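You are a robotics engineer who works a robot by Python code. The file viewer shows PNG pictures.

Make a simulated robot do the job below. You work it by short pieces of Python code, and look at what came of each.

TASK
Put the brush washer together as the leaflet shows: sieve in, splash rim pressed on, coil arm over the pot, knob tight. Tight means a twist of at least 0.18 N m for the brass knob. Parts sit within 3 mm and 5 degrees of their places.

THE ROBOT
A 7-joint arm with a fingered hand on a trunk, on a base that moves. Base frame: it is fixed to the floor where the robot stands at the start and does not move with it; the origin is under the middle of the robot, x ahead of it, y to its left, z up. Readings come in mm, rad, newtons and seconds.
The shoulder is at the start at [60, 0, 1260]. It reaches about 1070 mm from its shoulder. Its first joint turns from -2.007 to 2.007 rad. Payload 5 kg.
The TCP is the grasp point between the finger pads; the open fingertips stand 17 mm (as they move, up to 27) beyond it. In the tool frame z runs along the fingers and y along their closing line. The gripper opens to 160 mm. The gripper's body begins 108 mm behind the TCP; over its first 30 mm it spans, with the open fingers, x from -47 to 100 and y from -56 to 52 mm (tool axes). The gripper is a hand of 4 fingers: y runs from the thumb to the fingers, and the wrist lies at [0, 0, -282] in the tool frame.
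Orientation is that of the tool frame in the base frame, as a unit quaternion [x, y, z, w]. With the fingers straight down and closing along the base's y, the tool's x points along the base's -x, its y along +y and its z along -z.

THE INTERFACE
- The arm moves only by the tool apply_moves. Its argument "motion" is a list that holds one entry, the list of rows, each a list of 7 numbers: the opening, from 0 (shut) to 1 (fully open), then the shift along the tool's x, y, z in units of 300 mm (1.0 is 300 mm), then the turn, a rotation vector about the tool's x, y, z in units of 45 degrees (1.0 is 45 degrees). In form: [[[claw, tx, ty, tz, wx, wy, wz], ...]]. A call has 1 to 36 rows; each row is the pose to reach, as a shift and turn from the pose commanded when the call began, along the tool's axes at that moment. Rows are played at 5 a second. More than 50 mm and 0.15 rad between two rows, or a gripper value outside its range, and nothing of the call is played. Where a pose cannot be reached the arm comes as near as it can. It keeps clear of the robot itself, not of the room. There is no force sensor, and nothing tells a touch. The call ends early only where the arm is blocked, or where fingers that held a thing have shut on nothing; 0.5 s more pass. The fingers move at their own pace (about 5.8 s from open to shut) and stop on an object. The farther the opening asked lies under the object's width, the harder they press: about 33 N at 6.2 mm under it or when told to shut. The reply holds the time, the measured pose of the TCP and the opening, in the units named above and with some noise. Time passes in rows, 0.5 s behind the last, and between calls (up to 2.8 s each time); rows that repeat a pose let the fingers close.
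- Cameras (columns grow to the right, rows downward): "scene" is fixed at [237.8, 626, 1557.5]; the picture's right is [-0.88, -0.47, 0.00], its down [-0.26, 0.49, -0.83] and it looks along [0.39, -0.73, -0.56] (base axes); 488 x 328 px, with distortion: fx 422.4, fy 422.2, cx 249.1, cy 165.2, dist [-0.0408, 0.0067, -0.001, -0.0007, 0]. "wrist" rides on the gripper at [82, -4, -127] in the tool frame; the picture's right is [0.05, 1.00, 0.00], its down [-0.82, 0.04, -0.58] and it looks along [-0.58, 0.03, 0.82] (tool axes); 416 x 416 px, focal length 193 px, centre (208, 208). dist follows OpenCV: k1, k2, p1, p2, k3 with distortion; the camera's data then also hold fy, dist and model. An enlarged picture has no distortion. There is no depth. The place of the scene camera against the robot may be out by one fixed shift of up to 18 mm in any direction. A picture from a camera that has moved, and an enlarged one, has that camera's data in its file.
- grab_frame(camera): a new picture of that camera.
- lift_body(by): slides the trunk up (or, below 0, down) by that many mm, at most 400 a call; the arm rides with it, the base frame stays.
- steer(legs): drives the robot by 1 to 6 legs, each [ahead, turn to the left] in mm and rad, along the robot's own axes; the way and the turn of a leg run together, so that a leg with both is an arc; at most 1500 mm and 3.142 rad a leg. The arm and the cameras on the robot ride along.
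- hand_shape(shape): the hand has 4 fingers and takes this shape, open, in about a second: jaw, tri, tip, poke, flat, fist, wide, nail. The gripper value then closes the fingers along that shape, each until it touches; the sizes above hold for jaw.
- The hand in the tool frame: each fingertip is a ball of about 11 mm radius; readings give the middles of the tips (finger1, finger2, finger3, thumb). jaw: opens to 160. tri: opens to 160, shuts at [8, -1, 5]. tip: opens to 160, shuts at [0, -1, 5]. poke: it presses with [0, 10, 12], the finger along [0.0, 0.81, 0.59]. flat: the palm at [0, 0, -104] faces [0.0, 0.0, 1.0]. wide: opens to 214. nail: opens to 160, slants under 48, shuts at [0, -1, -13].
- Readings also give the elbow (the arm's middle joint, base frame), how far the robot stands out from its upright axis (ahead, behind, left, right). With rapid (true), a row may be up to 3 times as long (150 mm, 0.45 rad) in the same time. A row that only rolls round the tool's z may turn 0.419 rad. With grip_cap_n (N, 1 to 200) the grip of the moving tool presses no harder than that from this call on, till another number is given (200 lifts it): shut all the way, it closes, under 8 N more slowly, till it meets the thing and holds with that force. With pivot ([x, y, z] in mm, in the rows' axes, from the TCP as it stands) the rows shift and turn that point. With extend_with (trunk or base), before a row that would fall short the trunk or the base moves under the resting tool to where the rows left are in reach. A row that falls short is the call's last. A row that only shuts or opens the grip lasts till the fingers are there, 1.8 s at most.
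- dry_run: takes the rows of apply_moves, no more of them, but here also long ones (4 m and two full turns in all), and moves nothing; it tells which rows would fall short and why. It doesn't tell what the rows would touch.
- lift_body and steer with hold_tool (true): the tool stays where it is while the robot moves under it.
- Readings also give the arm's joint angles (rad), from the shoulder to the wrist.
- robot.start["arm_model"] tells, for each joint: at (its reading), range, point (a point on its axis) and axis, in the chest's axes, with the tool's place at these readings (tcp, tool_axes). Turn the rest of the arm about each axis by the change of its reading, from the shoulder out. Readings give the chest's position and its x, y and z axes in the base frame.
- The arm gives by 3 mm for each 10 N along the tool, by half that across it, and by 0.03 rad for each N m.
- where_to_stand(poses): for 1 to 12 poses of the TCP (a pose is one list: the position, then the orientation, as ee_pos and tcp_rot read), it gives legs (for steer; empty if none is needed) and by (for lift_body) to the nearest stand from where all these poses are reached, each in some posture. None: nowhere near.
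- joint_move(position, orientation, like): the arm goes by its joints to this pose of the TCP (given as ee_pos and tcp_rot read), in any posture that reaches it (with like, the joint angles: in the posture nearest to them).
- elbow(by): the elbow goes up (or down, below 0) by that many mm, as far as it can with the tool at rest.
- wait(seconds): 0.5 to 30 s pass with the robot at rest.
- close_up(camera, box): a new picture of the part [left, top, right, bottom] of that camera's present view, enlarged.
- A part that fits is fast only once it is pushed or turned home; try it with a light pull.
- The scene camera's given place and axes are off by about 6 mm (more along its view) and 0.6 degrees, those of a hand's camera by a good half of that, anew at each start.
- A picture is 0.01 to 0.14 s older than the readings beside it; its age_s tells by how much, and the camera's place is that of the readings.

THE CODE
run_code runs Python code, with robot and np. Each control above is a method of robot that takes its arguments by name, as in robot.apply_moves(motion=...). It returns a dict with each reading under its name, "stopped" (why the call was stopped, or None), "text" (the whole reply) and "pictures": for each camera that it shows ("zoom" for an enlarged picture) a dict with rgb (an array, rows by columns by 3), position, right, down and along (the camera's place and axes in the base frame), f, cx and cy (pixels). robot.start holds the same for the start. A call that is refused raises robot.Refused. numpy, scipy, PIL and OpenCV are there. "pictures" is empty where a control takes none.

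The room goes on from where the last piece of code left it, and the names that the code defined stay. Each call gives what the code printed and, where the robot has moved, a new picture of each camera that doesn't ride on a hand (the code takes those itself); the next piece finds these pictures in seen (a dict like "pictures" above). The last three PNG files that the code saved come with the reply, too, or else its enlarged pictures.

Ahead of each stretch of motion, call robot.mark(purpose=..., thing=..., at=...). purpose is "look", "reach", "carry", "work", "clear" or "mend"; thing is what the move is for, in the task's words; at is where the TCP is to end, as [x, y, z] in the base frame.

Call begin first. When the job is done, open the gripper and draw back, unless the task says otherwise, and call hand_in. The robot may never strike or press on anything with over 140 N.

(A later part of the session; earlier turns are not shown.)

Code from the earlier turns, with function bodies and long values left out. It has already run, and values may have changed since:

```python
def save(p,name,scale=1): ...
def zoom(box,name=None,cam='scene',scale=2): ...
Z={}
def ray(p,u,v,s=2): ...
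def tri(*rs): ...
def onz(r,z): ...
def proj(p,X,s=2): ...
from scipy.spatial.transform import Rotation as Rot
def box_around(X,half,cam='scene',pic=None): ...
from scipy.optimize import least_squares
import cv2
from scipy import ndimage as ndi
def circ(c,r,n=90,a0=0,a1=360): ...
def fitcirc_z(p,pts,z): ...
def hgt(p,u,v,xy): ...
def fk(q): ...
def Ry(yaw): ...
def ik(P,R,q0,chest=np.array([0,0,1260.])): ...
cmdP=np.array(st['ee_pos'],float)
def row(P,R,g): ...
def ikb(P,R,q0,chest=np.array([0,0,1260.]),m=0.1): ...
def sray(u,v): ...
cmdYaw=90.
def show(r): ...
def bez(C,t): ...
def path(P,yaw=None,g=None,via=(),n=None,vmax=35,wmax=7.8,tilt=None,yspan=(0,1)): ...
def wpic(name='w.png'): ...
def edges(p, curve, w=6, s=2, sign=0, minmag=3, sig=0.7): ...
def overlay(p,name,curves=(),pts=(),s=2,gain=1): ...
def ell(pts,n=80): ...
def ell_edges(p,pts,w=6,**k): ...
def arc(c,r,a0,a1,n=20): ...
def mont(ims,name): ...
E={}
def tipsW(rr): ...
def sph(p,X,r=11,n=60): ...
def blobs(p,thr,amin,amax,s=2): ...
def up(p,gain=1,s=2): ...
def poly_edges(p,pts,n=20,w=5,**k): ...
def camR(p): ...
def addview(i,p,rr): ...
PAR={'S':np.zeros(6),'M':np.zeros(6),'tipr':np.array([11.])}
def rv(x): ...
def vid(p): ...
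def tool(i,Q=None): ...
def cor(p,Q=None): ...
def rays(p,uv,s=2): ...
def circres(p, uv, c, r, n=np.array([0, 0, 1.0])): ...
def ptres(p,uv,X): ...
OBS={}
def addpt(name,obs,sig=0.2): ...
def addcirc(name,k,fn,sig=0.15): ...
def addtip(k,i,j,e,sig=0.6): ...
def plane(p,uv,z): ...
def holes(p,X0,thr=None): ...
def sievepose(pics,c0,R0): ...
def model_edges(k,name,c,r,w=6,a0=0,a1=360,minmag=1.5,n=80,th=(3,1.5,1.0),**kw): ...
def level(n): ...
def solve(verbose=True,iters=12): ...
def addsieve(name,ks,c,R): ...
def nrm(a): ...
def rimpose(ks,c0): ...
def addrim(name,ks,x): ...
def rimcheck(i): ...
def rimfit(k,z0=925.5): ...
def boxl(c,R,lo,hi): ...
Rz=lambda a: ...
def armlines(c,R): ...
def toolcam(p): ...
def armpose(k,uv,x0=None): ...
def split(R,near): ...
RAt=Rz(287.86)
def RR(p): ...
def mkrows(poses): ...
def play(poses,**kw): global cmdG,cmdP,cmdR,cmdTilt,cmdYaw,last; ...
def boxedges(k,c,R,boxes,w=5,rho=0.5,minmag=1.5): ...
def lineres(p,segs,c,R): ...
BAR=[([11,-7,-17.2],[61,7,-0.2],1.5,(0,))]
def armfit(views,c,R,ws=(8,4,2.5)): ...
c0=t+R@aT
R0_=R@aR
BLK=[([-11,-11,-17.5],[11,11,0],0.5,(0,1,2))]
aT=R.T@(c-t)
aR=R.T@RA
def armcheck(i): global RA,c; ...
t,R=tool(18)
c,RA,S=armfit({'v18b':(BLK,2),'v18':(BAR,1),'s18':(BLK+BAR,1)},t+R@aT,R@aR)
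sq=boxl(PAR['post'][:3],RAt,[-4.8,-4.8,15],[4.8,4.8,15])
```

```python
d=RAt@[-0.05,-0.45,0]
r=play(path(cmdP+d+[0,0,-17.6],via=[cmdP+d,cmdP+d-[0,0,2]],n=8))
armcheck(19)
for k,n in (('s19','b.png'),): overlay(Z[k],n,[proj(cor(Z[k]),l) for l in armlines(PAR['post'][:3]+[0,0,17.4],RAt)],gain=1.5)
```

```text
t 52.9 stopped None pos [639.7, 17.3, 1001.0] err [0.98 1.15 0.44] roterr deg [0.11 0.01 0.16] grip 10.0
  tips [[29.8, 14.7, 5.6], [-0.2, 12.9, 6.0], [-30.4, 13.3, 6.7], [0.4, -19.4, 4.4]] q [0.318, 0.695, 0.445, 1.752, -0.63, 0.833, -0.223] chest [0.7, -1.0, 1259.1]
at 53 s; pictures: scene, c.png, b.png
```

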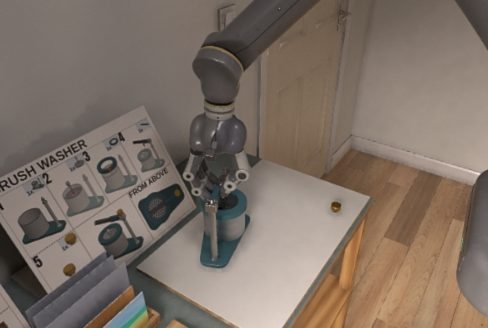

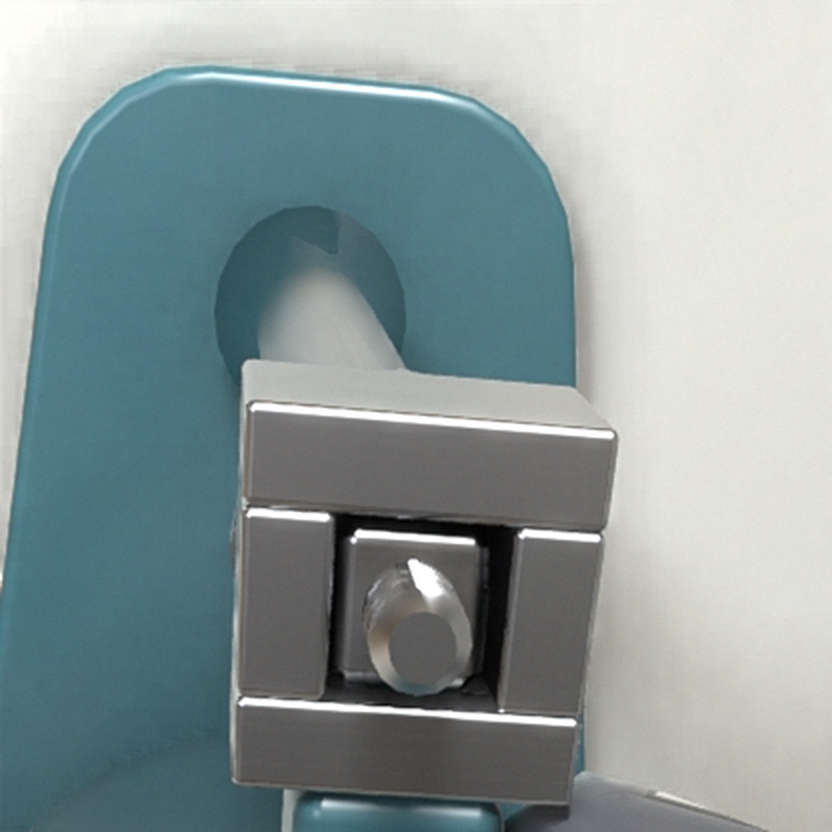

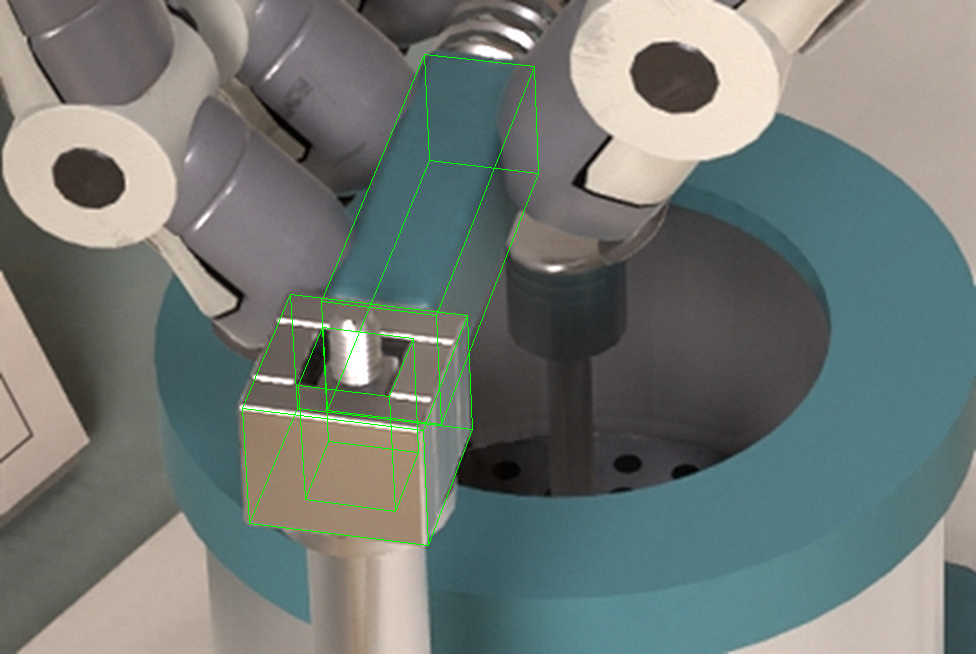

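```python
p=cor(Z['v6_knob'])
V=np.array([onz(ray(p,*q),PAR['knobtop'][2]-0.3) for q in [(240,482),(272,532),(332,567),(402,580),(476,573),(540,546),(578,500)]])-PAR['knobtop']
print(np.degrees(np.arctan2(V[:,1],V[:,0]))%360,np.linalg.norm(V,axis=1),PAR['knobtop'])
kt=PAR['knobtop']
overlay(Z['knob'],'a.png',[proj(cor(Z['knob']),circ(kt-[0,0,h],r)) for h,r in ((0,13.7),(12,13.7),(19.5,8))],gain=1.5)
robot.mark(purpose='clear',thing='coil arm',at=[636,12,1045])
r=play([(cmdP,cmdYaw,36/160)]+path([636,12,1045],cmdYaw,44/160,via=[cmdP+[0,0,30]],n=4,tilt=[0,0,0]))
Z['s20']=zoom([190,172,256,217])
overlay(Z['s20'],'b.png',[proj(cor(Z['s20']),l) for l in armlines(PAR['post'][:3]+[0,0,17.4],RAt)],gain=1.5)
```

```text
[ 99.   126.15 152.71 177.1  202.52 228.32 255.06] [13.34 13.41 13.51 13.47 13.46 13.55 13.35] [ 435.59 -236.38  850.68]
t 55.3 stopped None pos [636.4, 13.7, 1045.0] err [0.4 1.7 0. ] roterr deg [0.   0.   0.06] grip 42.4
  tips [[30.1, 32.3, 6.9], [0.2, 32.2, 7.0], [-29.3, 33.3, 6.8], [0.3, -34.1, 3.8]] q [0.333, 0.66, 0.482, 1.679, -0.654, 1.044, -0.321] chest [0.9, -1.0, 1259.5]
at 55 s; pictures: scene, a.png, b.png
```

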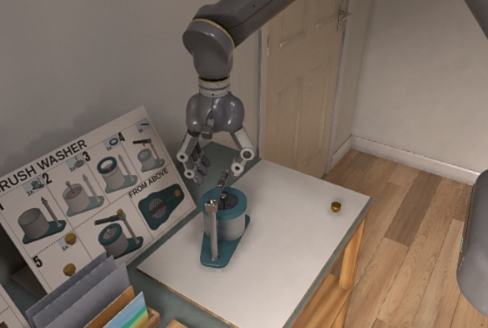

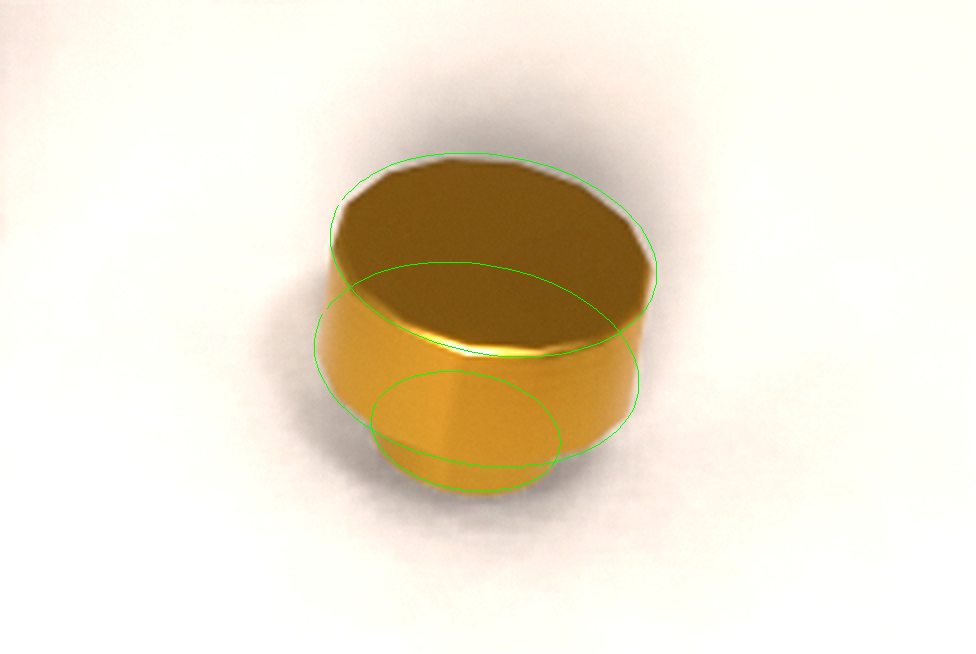

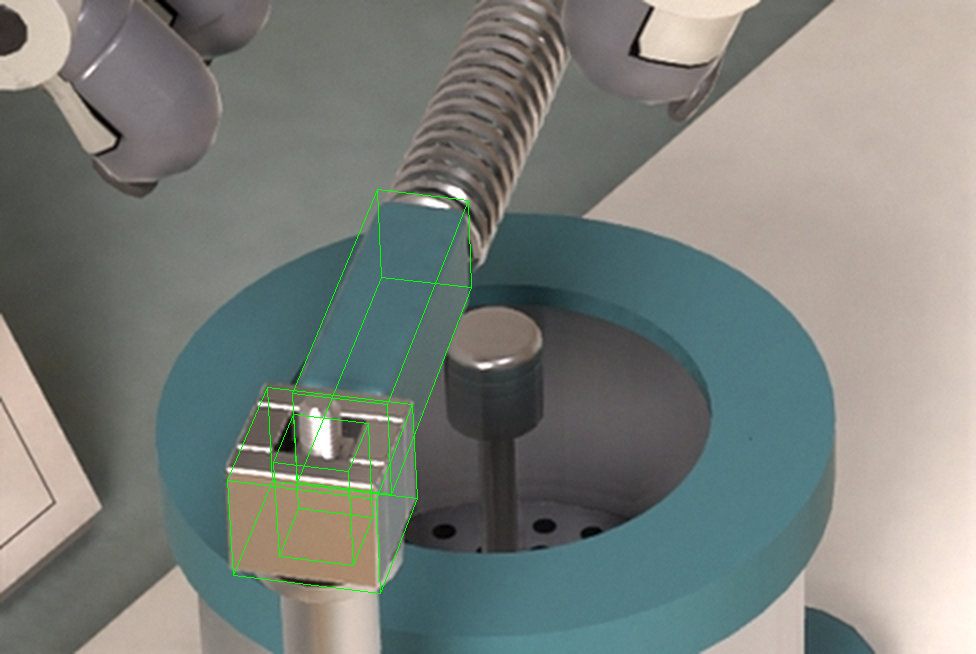

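```python
w=wpic('a.png');addview(20,w,last)
Z['v20']=zoom([125,55,285,215],None,'wrist');Z['v20b']=zoom([180,55,250,125],None,'wrist');Z['s20b']=zoom([197,192,227,212])
up(Z['v20b'],1.5).save('b.png');up(Z['s20b'],1.5).save('c.png')
```

```text
at 55 s; pictures: a.png, b.png, c.png
```

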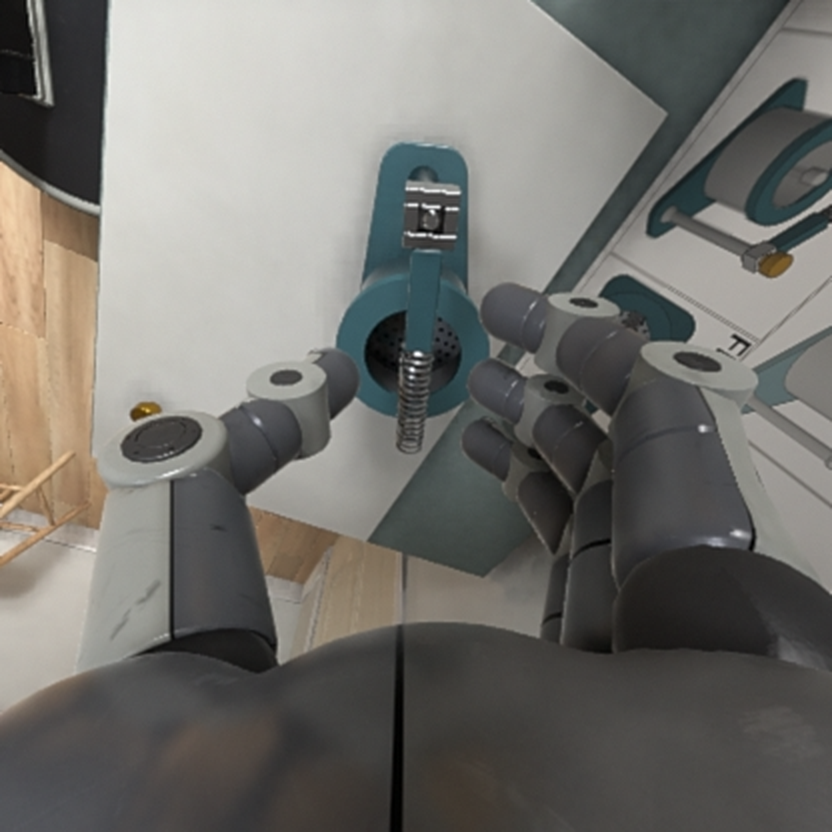

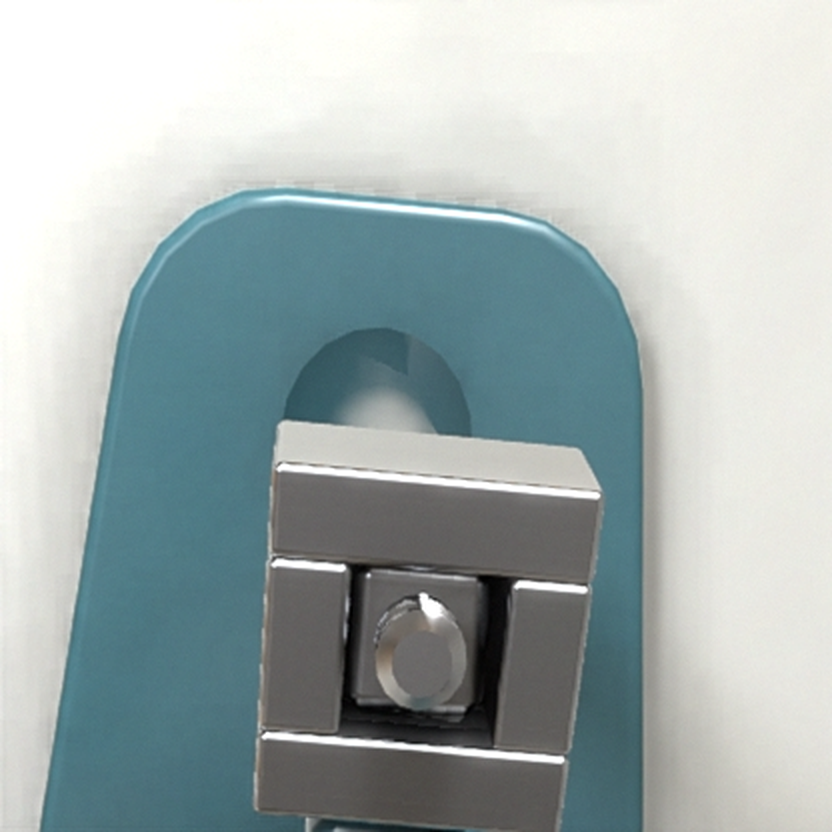

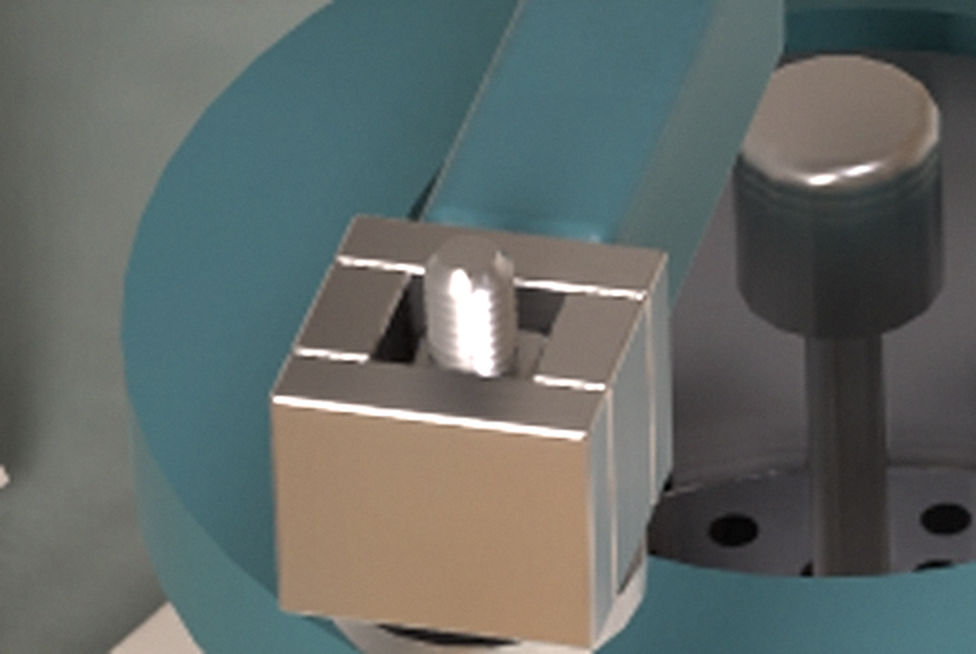

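```python
OBS['stud','v20']=(lambda Q,C:ptres(C('v20b'),np.array([421,665.]),Q['post'][[0,1,4]]),0.1)
E['v20b','foot']=poly_edges(Z['v20b'],[(287,410),(300,370),(335,338),(380,327),(425,342),(457,378),(470,425)],30,minmag=1)
addcirc('foot','v20b',lambda Q:(np.r_[Q['post'][:2],Q['foot'][0]],Q['foot'][1]),0.25)
model_edges('v20','rimo',np.r_[PAR['pot'][:2],925.35],55,8,160,350)
addcirc('rimo','v20',lambda Q:(Q['pot'][:3]+[0,0,4.35],Q['rim'][3]),0.3)
solve(['v20','post'])
print(tool(20)[0]-cmdP)
c,RA,S=armfit({'v20b':(BLK,2),'v20':(BAR,1),'s20':(BLK+BAR,1),'s20b':(BLK,2)},PAR['post'][:3]+RAt@[0.9,0,18.2],RAt@rv([0,4.5,0]))
for k,n in (('v20','b.png'),('s20','c.png')): overlay(Z[k],n,[proj(cor(Z[k]),l) for l in armlines(c,RA)],gain=1.5)
```

```text
v20 rimo 45 [652.11 -32.1   55.05]
iters 3 last step 0.004 chi2 362.8
post [ 622.01   64.64  981.32   11.02 1006.39] +- [0.26 0.27 0.59 0.04 0.61]
v20 [ 0.59  1.25 -0.14 -0.01 -0.04 -0.05] +- [0.21 0.21 0.28 0.05 0.05 0.07]
{'bc2/p3': 0.82, 'bc2/w1': 0.95, '_c2/h1': 0.41, '_c2/v1_c1': 0.36, 'tip0/v1_tips': 0.39, 'tip1/v1_tips': 0.35, 'tip2/v1_tips': 0.3, 'tip3/v1_tips': 0.79, 'tip0/h1': 0.29, 'tip1/h1': 0.36, 'tip3/h1': 0.4, 'poti/v1_pot': 0.6}
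[0.74 1.31 0.39]
top [622.37  64.44 999.95] bottom-post (arm axes) [-0.48  0.19  1.45] rot (arm axes) [-0.31  2.59 -0.21] med 0.077
at 55 s; pictures: b.png, c.png
```

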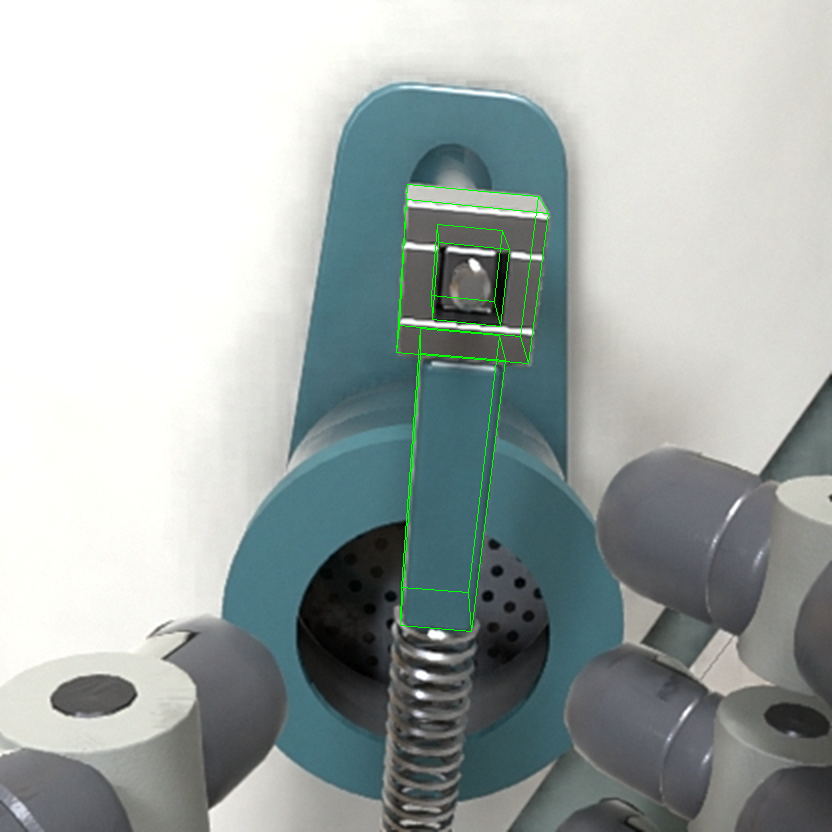

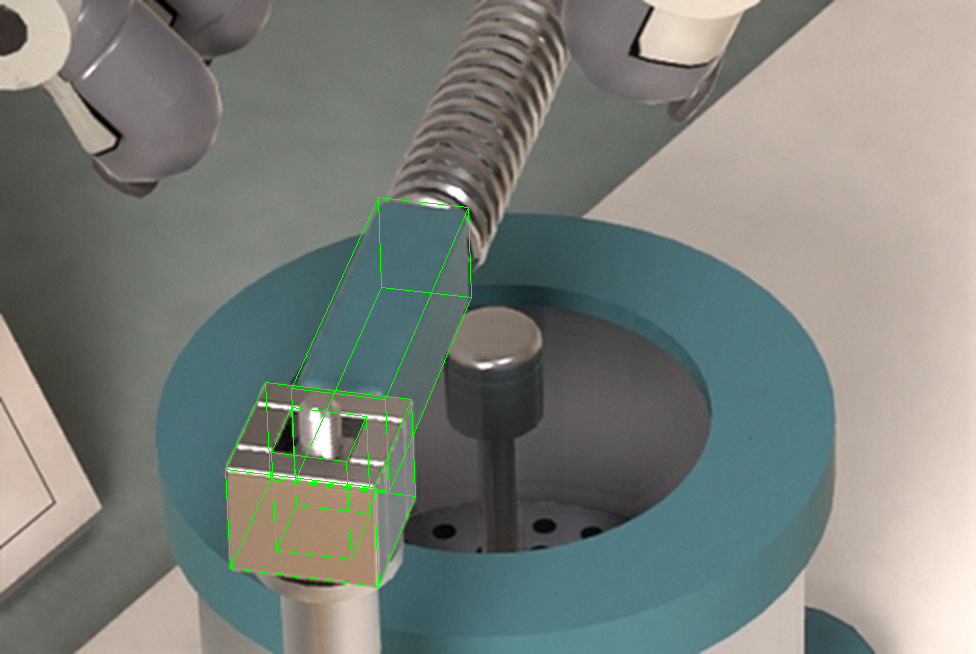

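```python
kt=PAR['knobtop'].copy();yk=61.3
robot.mark(purpose='reach',thing='brass knob',at=[float(kt[0]),float(kt[1]),851.5])
r=robot.hand_shape(shape='tip');cmdG=1.0;show(r)
r=play(path([kt[0]-0.8,kt[1]-0.5,885],yk,46/160,via=[[540,-70,1065],[436,-236,990]],n=20))
w=wpic('a.png');addview(21,w,last);R21=last
Z['s21']=zoom([290,155,380,225],'b.png');Z['v21']=zoom([150,120,270,240],'c.png','wrist')
```

```text
t 56.2 stopped None pos [636.4, 13.5, 1045.0] err [0.4 1.5 0. ] roterr deg [ 0.03 -0.16  0.06] grip 159.9
  tips [[29.8, 119.4, -10.3], [-0.8, 90.7, 6.4], [-29.9, 121.4, -11.7], [-0.9, -89.2, 5.6]] q [0.335, 0.66, 0.48, 1.681, -0.654, 1.044, -0.321] chest [0.8, -0.9, 1259.5]
t 60.7 stopped None pos [434.0, -237.7, 885.0] err [-0.77 -0.8   0.  ] roterr deg [ 0.11 -0.03  0.1 ] grip 45.6
  tips [[30.7, 124.5, -14.8], [-0.5, 34.0, 5.8], [-30.2, 123.2, -13.1], [-0.1, -35.4, 4.1]] q [0.913, 0.756, 0.393, 2.11, -0.838, 0.475, -1.136] chest [0.8, 1.1, 1258.1]
at 61 s; pictures: scene, a.png, b.png, c.png
```

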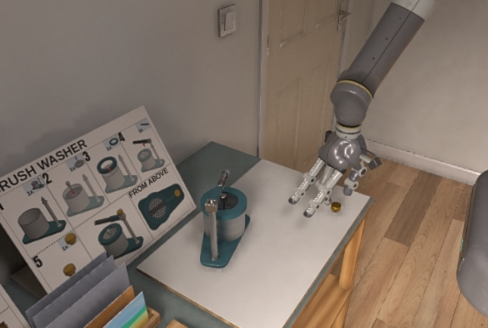

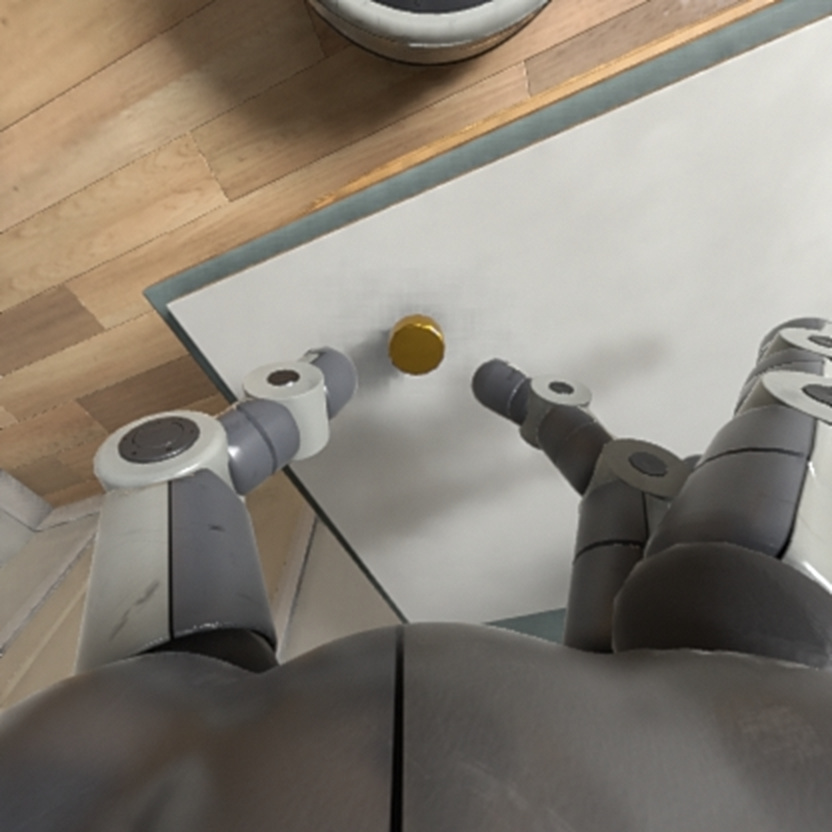

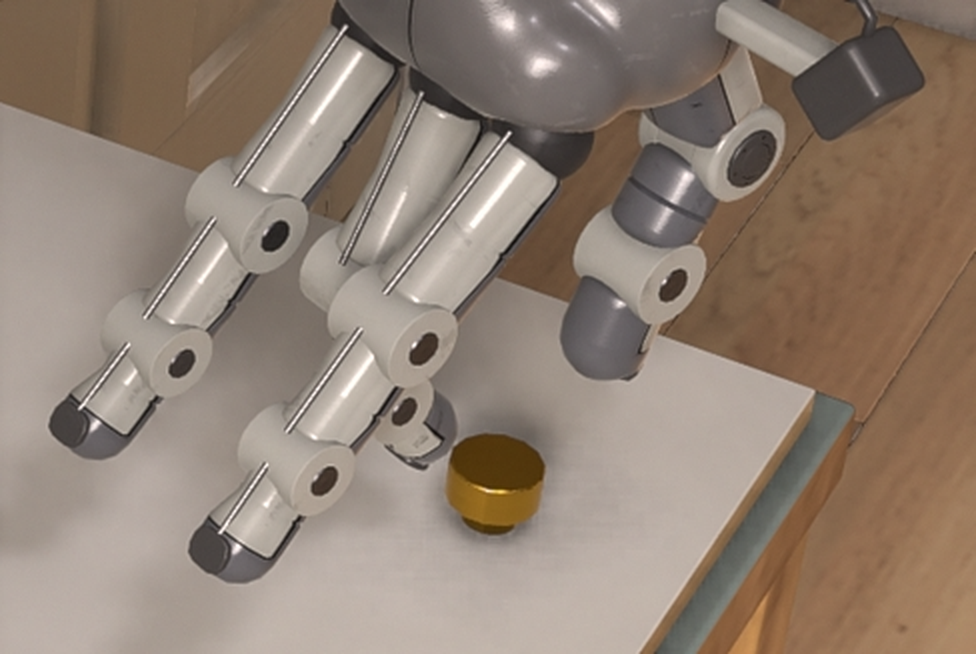

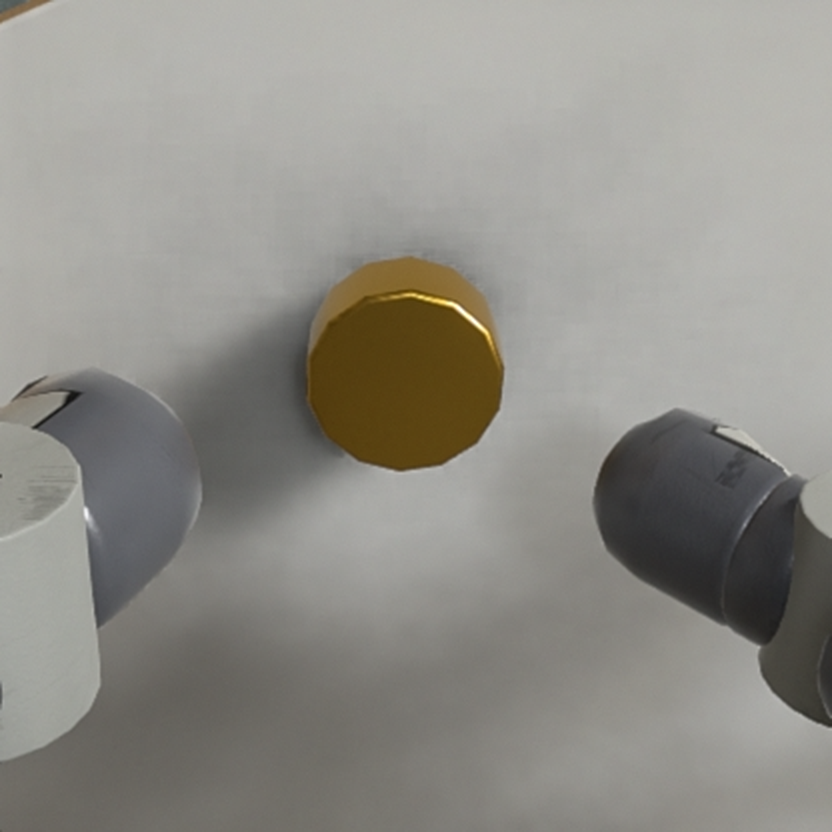

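```python
p=cor(Z['v21'])
cc,rr_=fitcirc_z(p,[(307,401),(325,437),(359,462),(400,471),(443,465),(478,442),(500,408),(504,369),(308,362)],kt[2]-0.7);print(cc,rr_,kt)
uv=proj(p,cc+[0,0,.7]);addpt('knobtop',{'v21':tuple(uv)},0.15)
solve(['v21','knobtop']);t,R=tool(21);off=t-cmdP;print(off)
kt=PAR['knobtop'].copy()
GK=np.r_[kt[:2],851.6]-off+Ry(yk)@np.array([0.2,-0.3,0])
print(GK)
r=play(path(GK,yk,36/160,n=5)+[(GK,yk,0.0)],grip_cap_n=9)
w=wpic(None);addview(22,w,last);R22=last
Z['s22']=zoom([315,190,360,220],'b.png');Z['v22']=zoom([160,135,260,235],'c.png','wrist')
```

```text
[ 437.1  -238.22  850.07] 13.500418180990371 [ 435.57 -236.4   850.77]
iters 3 last step 0.019 chi2 379.8
knobtop [ 435.66 -236.81  850.92] +- [0.28 0.3  0.59]
v21 [-1.05  1.09 -0.65  0.02 -0.03  0.03] +- [0.32 0.3  0.41 0.08 0.08 0.08]
{'hole/v1_rim': 0.25, 'bc2/p3': 0.82, 'bc2/w1': 0.96, '_c2/h1': 0.41, '_c2/v1_c1': 0.36, 'tip0/v1_tips': 0.4, 'tip1/v1_tips': 0.37, 'tip2/v1_tips': 0.3, 'tip3/v1_tips': 0.82, 'tip0/h1': 0.28, 'tip1/h1': 0.35, 'tip3/h1': 0.4, 'poti/v1_pot': 0.6}
[ 0.11 -0.2   0.37]
[ 435.23 -236.78  851.23]
t 63.6 stopped None pos [436.4, -236.7, 850.4] err [ 1.17  0.08 -0.83] roterr deg [ 0.11 -0.03  0.1 ] grip 23.1
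  tips [[30.0, 112.7, -5.7], [-0.1, 19.8, 6.2], [-30.5, 111.6, -4.1], [-0.2, -24.2, 3.4]] q [0.859, 0.829, 0.328, 2.082, -0.866, 0.405, -1.072] chest [0.9, 1.1, 1258.1]
at 64 s; pictures: scene, b.png, c.png
```

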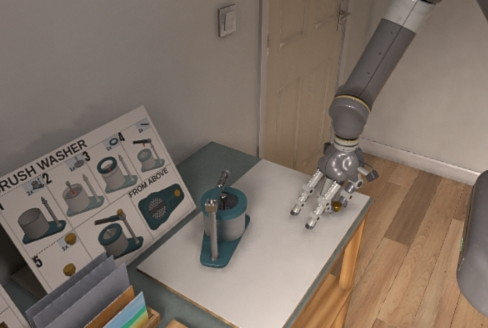

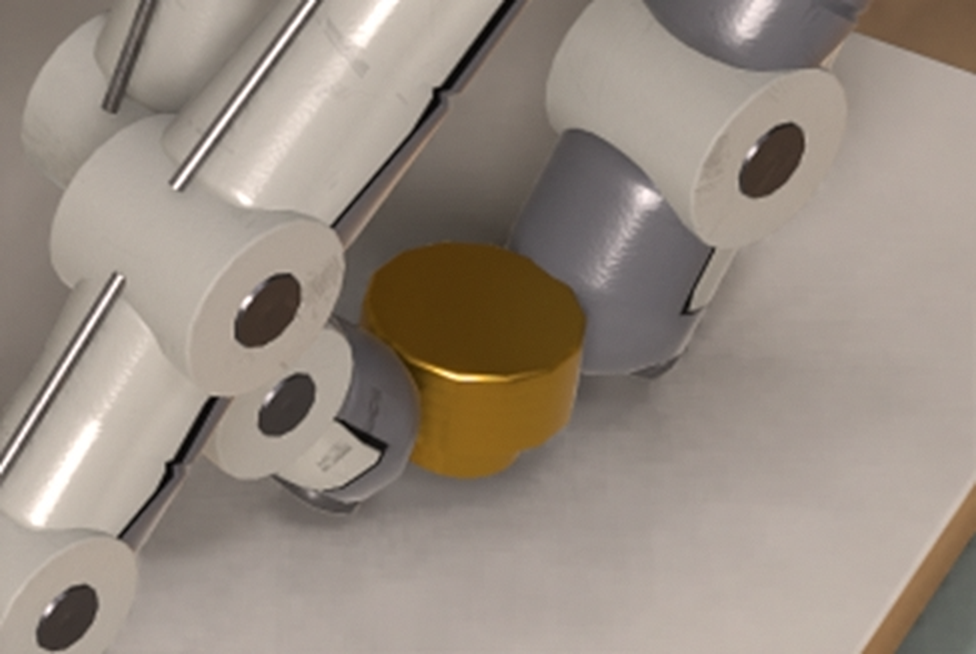

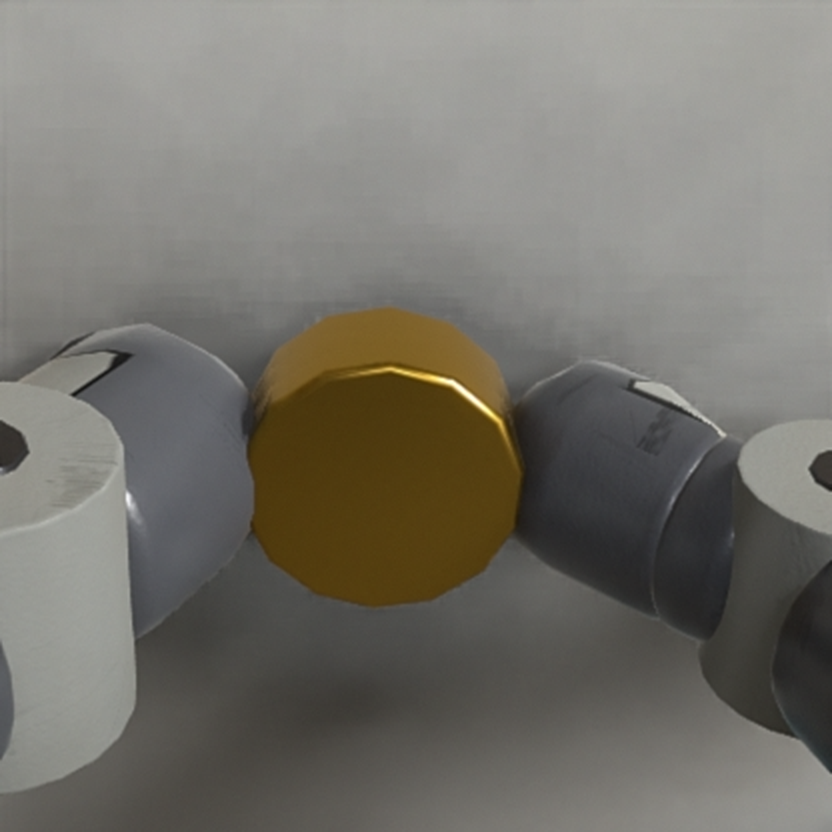

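```python
from scipy.spatial import ConvexHull
def ring(r,z,n=14): return circ([0,0,z],r,n)
KH=np.r_[ring(12.8,0),ring(13.3,-0.2),ring(13.5,-0.7),ring(13.5,-11.3),ring(13.3,-11.8),ring(12.8,-12)]
KN=np.r_[ring(8,-12),ring(8,-19.7),ring(7.6,-20)]
def ycontour(p):
    im=ndi.gaussian_filter(np.asarray(p['rgb'],float),(.6,.6,0))
    y=(im[...,0]-im[...,2]*1.35)
    m=y>np.maximum(0.5*ndi.maximum_filter(ndi.median_filter(y,3),7),14)
    lab,n=ndi.label(m);m=ndi.binary_fill_holes(lab==1+np.argmax(ndi.sum(m,lab,range(1,n+1))))
    big=cv2.resize(ndi.gaussian_filter(m.astype(float),.7),None,fx=4,fy=4,interpolation=cv2.INTER_LINEAR)>.5
    cs=max(cv2.findContours(big.astype(np.uint8),cv2.RETR_EXTERNAL,cv2.CHAIN_APPROX_NONE)[0],key=len)[:,0]
    return ((cs+.5)/2)[::10]
def hulld(P,uv):
    eq=ConvexHull(P).equations;return (uv@eq[:,:2].T+eq[:,2]).max(1)
def knobres(p,uv,c,R):
    sc_=((c-p['position'])@p['along'])/2/p['f']
    return np.minimum(hulld(proj(p,c+KH@R.T),uv),hulld(proj(p,c+KN@R.T),uv))*sc_
def knobfit(ps,c,R,scan=True,fixtilt=False):
    U=[ycontour(p) for p in ps];best=None
    for a in (np.arange(0,25,5.1) if scan else [0]):
        f=lambda x:np.concatenate([knobres(p,u,x[:3],rv([x[3],x[4],0])@R@Rz(x[5])) for p,u in zip(ps,U)]+[x[3:5]*(3 if fixtilt else 0.01)]*(10 if fixtilt else 1))
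        s=least_squares(f,np.r_[c,0,0,a],loss='soft_l1',f_scale=.3,diff_step=None,max_nfev=60);s=least_squares(f,s.x,loss='cauchy',f_scale=.06,max_nfev=60)
        if best is None or s.cost<best.cost: best=s
    x=best.x;Rk=rv([x[3],x[4],0])@R@Rz(x[5])
    print('top',x[:3],'axis deg',np.degrees(Rk[:2,2]),'vertex az',round(np.degrees(np.arctan2(Rk[1,0],Rk[0,0]))%(360/14),1),'med',np.median(np.abs(best.fun)).round(3))
    return x[:3],Rk,U
def knoblines(p,c,R): return [proj(p,c+np.r_[g,g[:1]]@R.T) for g in (ring(13.3,-.2),ring(13.3,-11.8),ring(8,-19.8))]
kT,kR,U=knobfit([toolcam(Z['v22'])],np.array([0,-1,0.]),np.diag([1,-1,-1.]))
overlay(Z['v22'],'a.png',knoblines(toolcam(Z['v22']),kT,kR),U,gain=1.5)
T=np.r_[PAR['post'][:2],PAR['post'][4]+20+10]-Ry(yk)@kT-[0.8,0.8,0.2]
ps=path(T,yk,0,via=[cmdP+[0,0,170],[490,-150,1085],[T[0]-8,T[1]-12,1075]],n=20)
for p in ps[::2]: print(p[0],p[0]+Ry(yk)@[-30,123,6])
```

```text
top [ 0.31 -1.63  0.1 ] axis deg [2.46 0.07] vertex az 0.4 med 0.054
[ 435.24 -236.77  854.46] [ 520.62 -143.29  848.46]
[ 435.89 -235.74  880.29] [ 521.27 -142.26  874.29]
[ 441.16 -227.33  930.95] [ 526.55 -133.85  924.95]
[ 457.54 -201.08  987.24] [ 542.93 -107.59  981.24]
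[ 484.02 -158.44 1027.43] [ 569.4   -64.96 1021.43]
[ 515.66 -107.29 1050.69] [ 601.04  -13.8  1044.69]
[ 549.13  -53.06 1061.18] [ 634.51   40.42 1055.18]
[ 583.03    1.92 1061.28] [ 668.41   95.4  1055.28]
[ 609.7    45.14 1052.08] [ 695.08  138.62 1046.08]
[ 621.37   63.84 1039.25] [ 706.75  157.33 1033.25]
at 64 s; pictures: a.png
```

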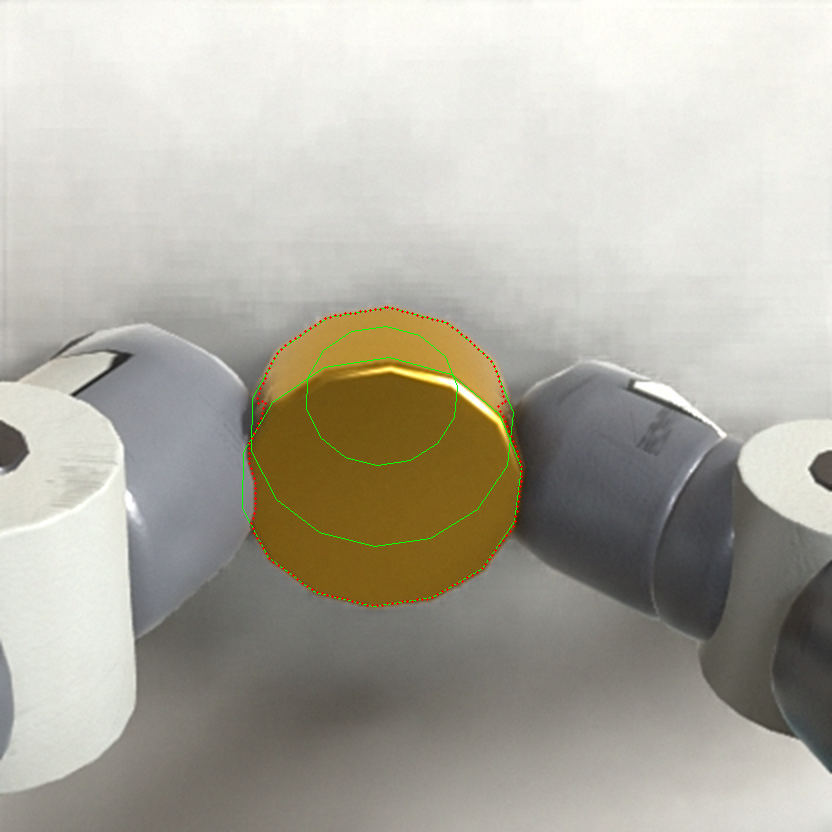

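```python
robot.mark(purpose='carry',thing='brass knob',at=[float(T[0]),float(T[1]),1024.])
r=play(ps)
w=wpic('a.png');addview(23,w,last);R23=last
Z['s23']=zoom([190,182,235,212],'b.png');Z['v23']=zoom([160,135,260,235],'c.png','wrist')
```

```text
t 68.0 stopped None pos [623.0, 64.9, 1036.1] err [ 0.79 -0.24 -0.32] roterr deg [0.14 0.08 0.1 ] grip 23.0
  tips [[29.7, 94.7, 4.0], [-0.1, 19.8, 6.2], [-29.3, 95.5, 5.1], [-0.2, -24.2, 3.4]] q [0.363, 0.7, 0.642, 1.716, -0.796, 1.056, -0.859] chest [1.1, 1.1, 1258.5]
at 68 s; pictures: scene, a.png, b.png, c.png
```

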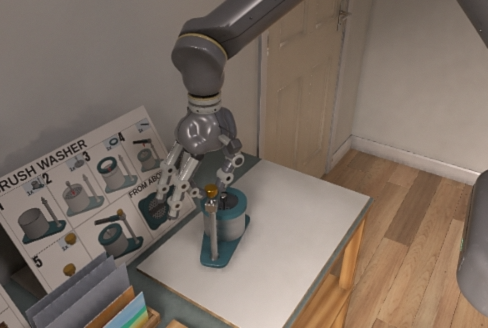

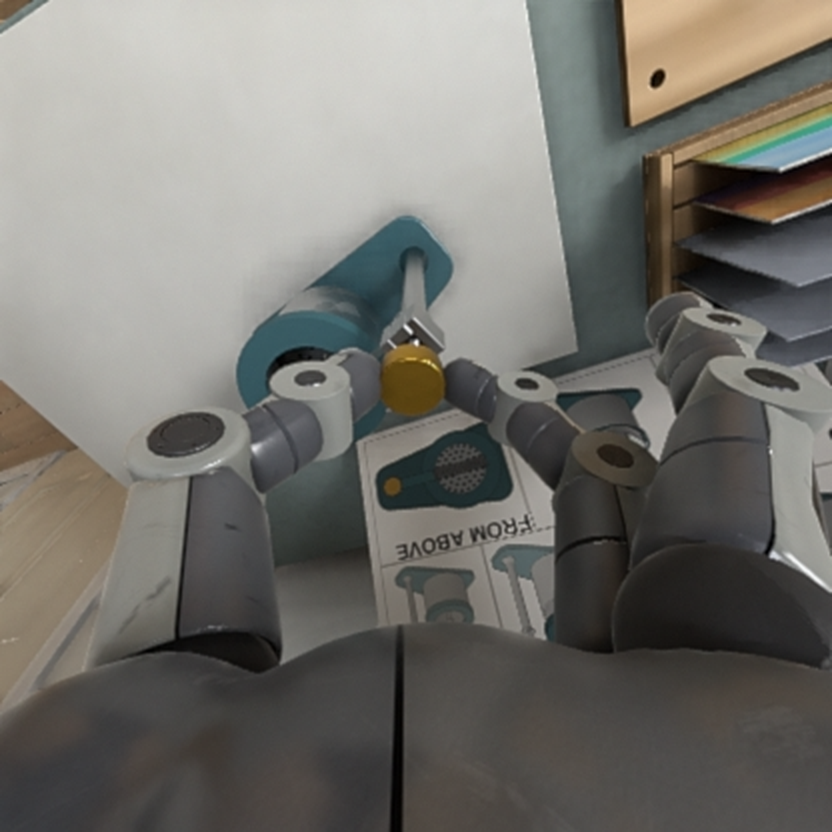

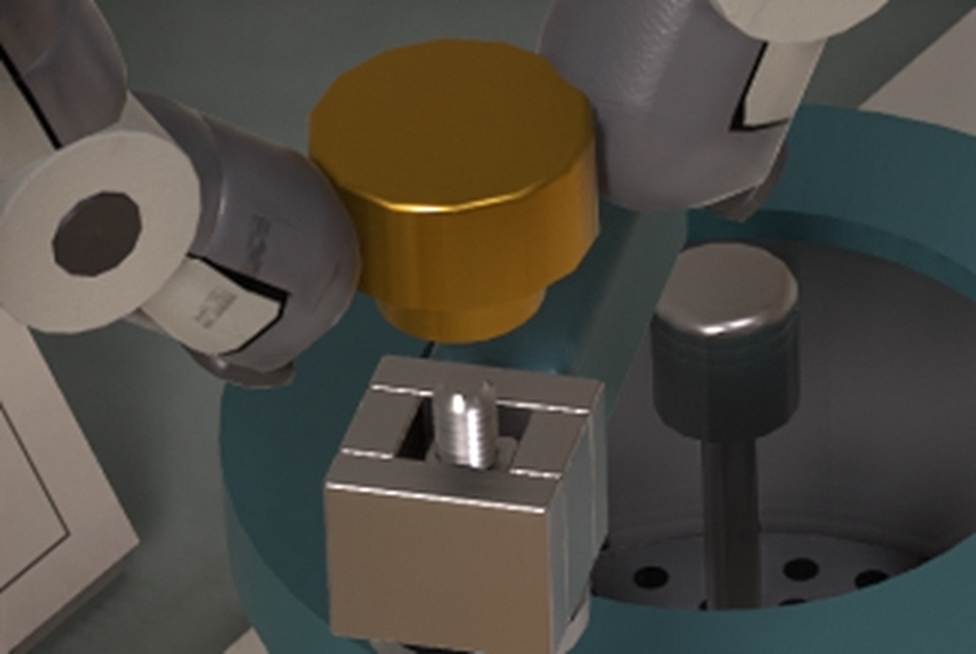

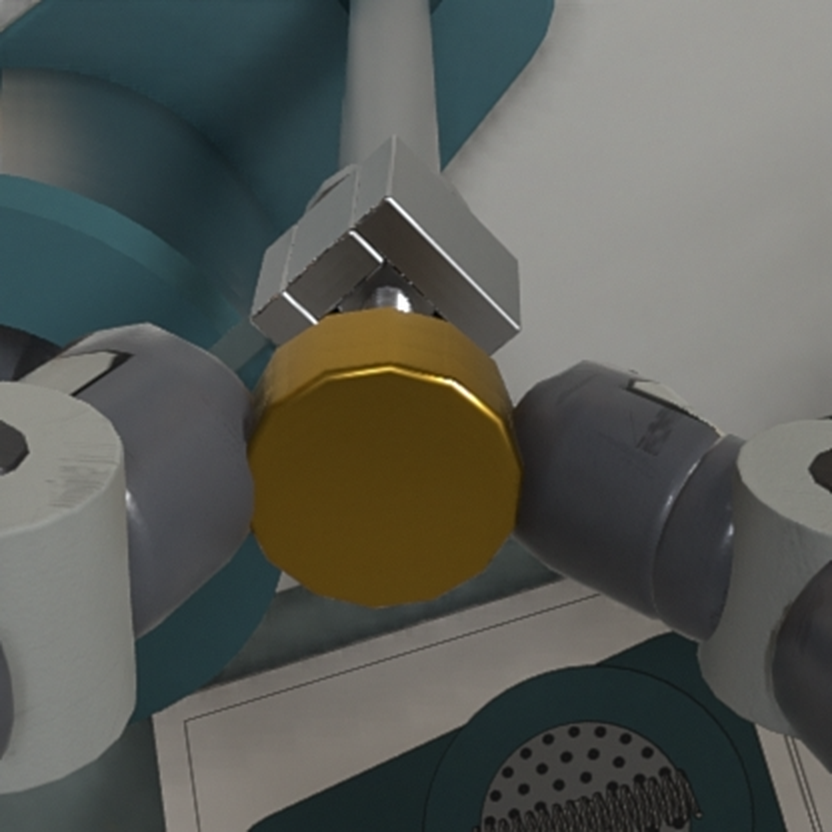

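```python
def setknob(r,h,rn,H,ch=0.7):
    global KH,KN
    KH=np.r_[ring(r-ch,0),ring(r-.3*ch,-.3*ch),ring(r,-ch),ring(r,-h+ch),ring(r-.3*ch,-h+.3*ch),ring(r-ch,-h)];KN=np.r_[ring(rn,-h),ring(rn,-H+.3),ring(rn-.3,-H)]
ks=['knob','v21','v6_knob','v3_knob','v17k','w1'];PP=[cor(Z[k]) for k in ks];UU=[ycontour(p) for p in PP]
def f(x):
    setknob(*x[:4],x[5]);return np.concatenate([knobres(p,u,kt+x[6+2*i]*p['right']+x[7+2*i]*p['down'],Rz(x[4])) for i,(p,u) in enumerate(zip(PP,UU))])
s=least_squares(f,np.r_[13.5,12,8,20,177,.7,np.zeros(12)],loss='soft_l1',f_scale=.2,max_nfev=40);s=least_squares(f,s.x,loss='cauchy',f_scale=.1,max_nfev=40);print(s.x,np.median(np.abs(s.fun)));f(s.x);KD=s.x[:6]
Z['v23w']=zoom([112,95,232,215],None,'wrist')
model_edges('v23w','rimo',np.r_[PAR['pot'][:2],925.35],55,8,110,260,minmag=1)
addcirc('rimo','v23w',lambda Q:(Q['pot'][:3]+[0,0,4.35],Q['rim'][3]),0.2)
model_edges('v23w','foot',np.r_[PAR['post'][:2],PAR['foot'][0]],PAR['foot'][1],6,40,260,minmag=1,n=30)
addcirc('foot','v23w',lambda Q:(np.r_[Q['post'][:2],Q['foot'][0]],Q['foot'][1]),0.3)
solve(['v23','post'])
cA,RAa=c.copy(),RA.copy();dA=cA-PAR['post'][:3]
for w_ in (12,4):
    S23=boxedges('v23',PAR['post'][:3]+dA,RAa,BLK,w_);S23=[(A,u,e[e[:,1]<325]) for A,u,e in S23 if (e[:,1]<325).sum()>8]
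    OBS['blk','v23']=(lambda Q,C:lineres(C('v23'),S23,Q['post'][:3]+dA,RAa),0.4)
    solve(['v23','post'])
t,R=tool(23);print(t-cmdP)
kc,kRw,U=knobfit([cor(Z['s23']),cor(Z['v23'])],t+R@kT,np.eye(3))
print('bottom - stud',kc+kRw@[0,0,-KD[3]]-PAR['post'][[0,1,4]],'in tool',R.T@(kc-t),np.degrees(R.T@kRw[:,2]))
overlay(Z['s23'],'a.png',knoblines(cor(Z['s23']),kc,kRw),U[:1],gain=1.5);overlay(Z['v23'],'b.png',knoblines(cor(Z['v23']),kc,kRw)+[proj(cor(Z['v23']),l) for l in armlines(PAR['post'][:3]+dA,RAa)],U[1:],gain=1.5)
```

```text
[ 13.05  12.19   7.87  20.   190.92  -0.    -0.16   0.26  -0.07  -0.18  -0.18  -0.12  -0.1    0.03   0.26   0.44 -69.47 -87.64] 0.18862938240286695
v23w rimo 79 [651.76 -31.07  54.92]
v23w foot 30 [621.22  64.29  11.95]
iters 3 last step 0.007 chi2 395.1
post [ 621.88   64.53  981.32   11.02 1006.4 ] +- [0.25 0.25 0.58 0.04 0.6 ]
v23 [ 0.56  0.19  0.26 -0.   -0.02  0.08] +- [0.27 0.28 0.3  0.07 0.07 0.07]
{'hole/v1_rim': 0.25, 'bc2/p3': 0.83, 'bc2/w1': 0.97, '_c2/h1': 0.41, '_c2/v1_c1': 0.36, 'tip0/v1_tips': 0.38, 'tip1/v1_tips': 0.35, 'tip2/v1_tips': 0.3, 'tip3/v1_tips': 0.82, 'tip0/h1': 0.28, 'tip1/h1': 0.36, 'tip3/h1': 0.38, 'poti/v1_pot': 0.61}
iters 2 last step 0.003 chi2 459.9
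post [ 621.84   64.38  981.16   11.02 1006.27] +- [0.25 0.25 0.57 0.04 0.6 ]
v23 [ 0.79  0.5   0.45 -0.07  0.07  0.02] +- [0.24 0.22 0.29 0.06 0.07 0.07]
{'hole/v1_rim': 0.27, 'bc2/p3': 0.83, 'bc2/w1': 0.97, '_c2/h1': 0.4, '_c2/v1_c1': 0.35, 'tip0/v1_tips': 0.38, 'tip1/v1_tips': 0.35, 'tip2/v1_tips': 0.31, 'tip3/v1_tips': 0.86, 'tip0/h1': 0.29, 'tip1/h1': 0.36, 'tip3/h1': 0.38, 'poti/v1_pot': 0.61, 'blk/v23': 0.41}
iters 1 last step 0.011 chi2 407.9
post [ 621.88   64.37  981.21   11.02 1006.3 ] +- [0.25 0.25 0.57 0.04 0.6 ]
v23 [ 0.74  0.59  0.43 -0.1   0.05  0.03] +- [0.24 0.22 0.29 0.06 0.07 0.07]
{'hole/v1_rim': 0.27, 'bc2/p3': 0.83, 'bc2/w1': 0.97, '_c2/h1': 0.41, '_c2/v1_c1': 0.35, 'tip0/v1_tips': 0.39, 'tip1/v1_tips': 0.35, 'tip2/v1_tips': 0.31, 'tip3/v1_tips': 0.87, 'tip0/h1': 0.29, 'tip1/h1': 0.36, 'tip3/h1': 0.39, 'poti/v1_pot': 0.61}
[0.95 0.17 0.09]
top [ 622.37   64.11 1036.51] axis deg [1.25 1.37] vertex az 19.2 med 0.143
bottom - stud [ 0.06 -0.74 10.22] in tool [ 0.11 -1.43  0.  ] [ -0.28   1.83 -57.27]
at 68 s; pictures: a.png, b.png
```

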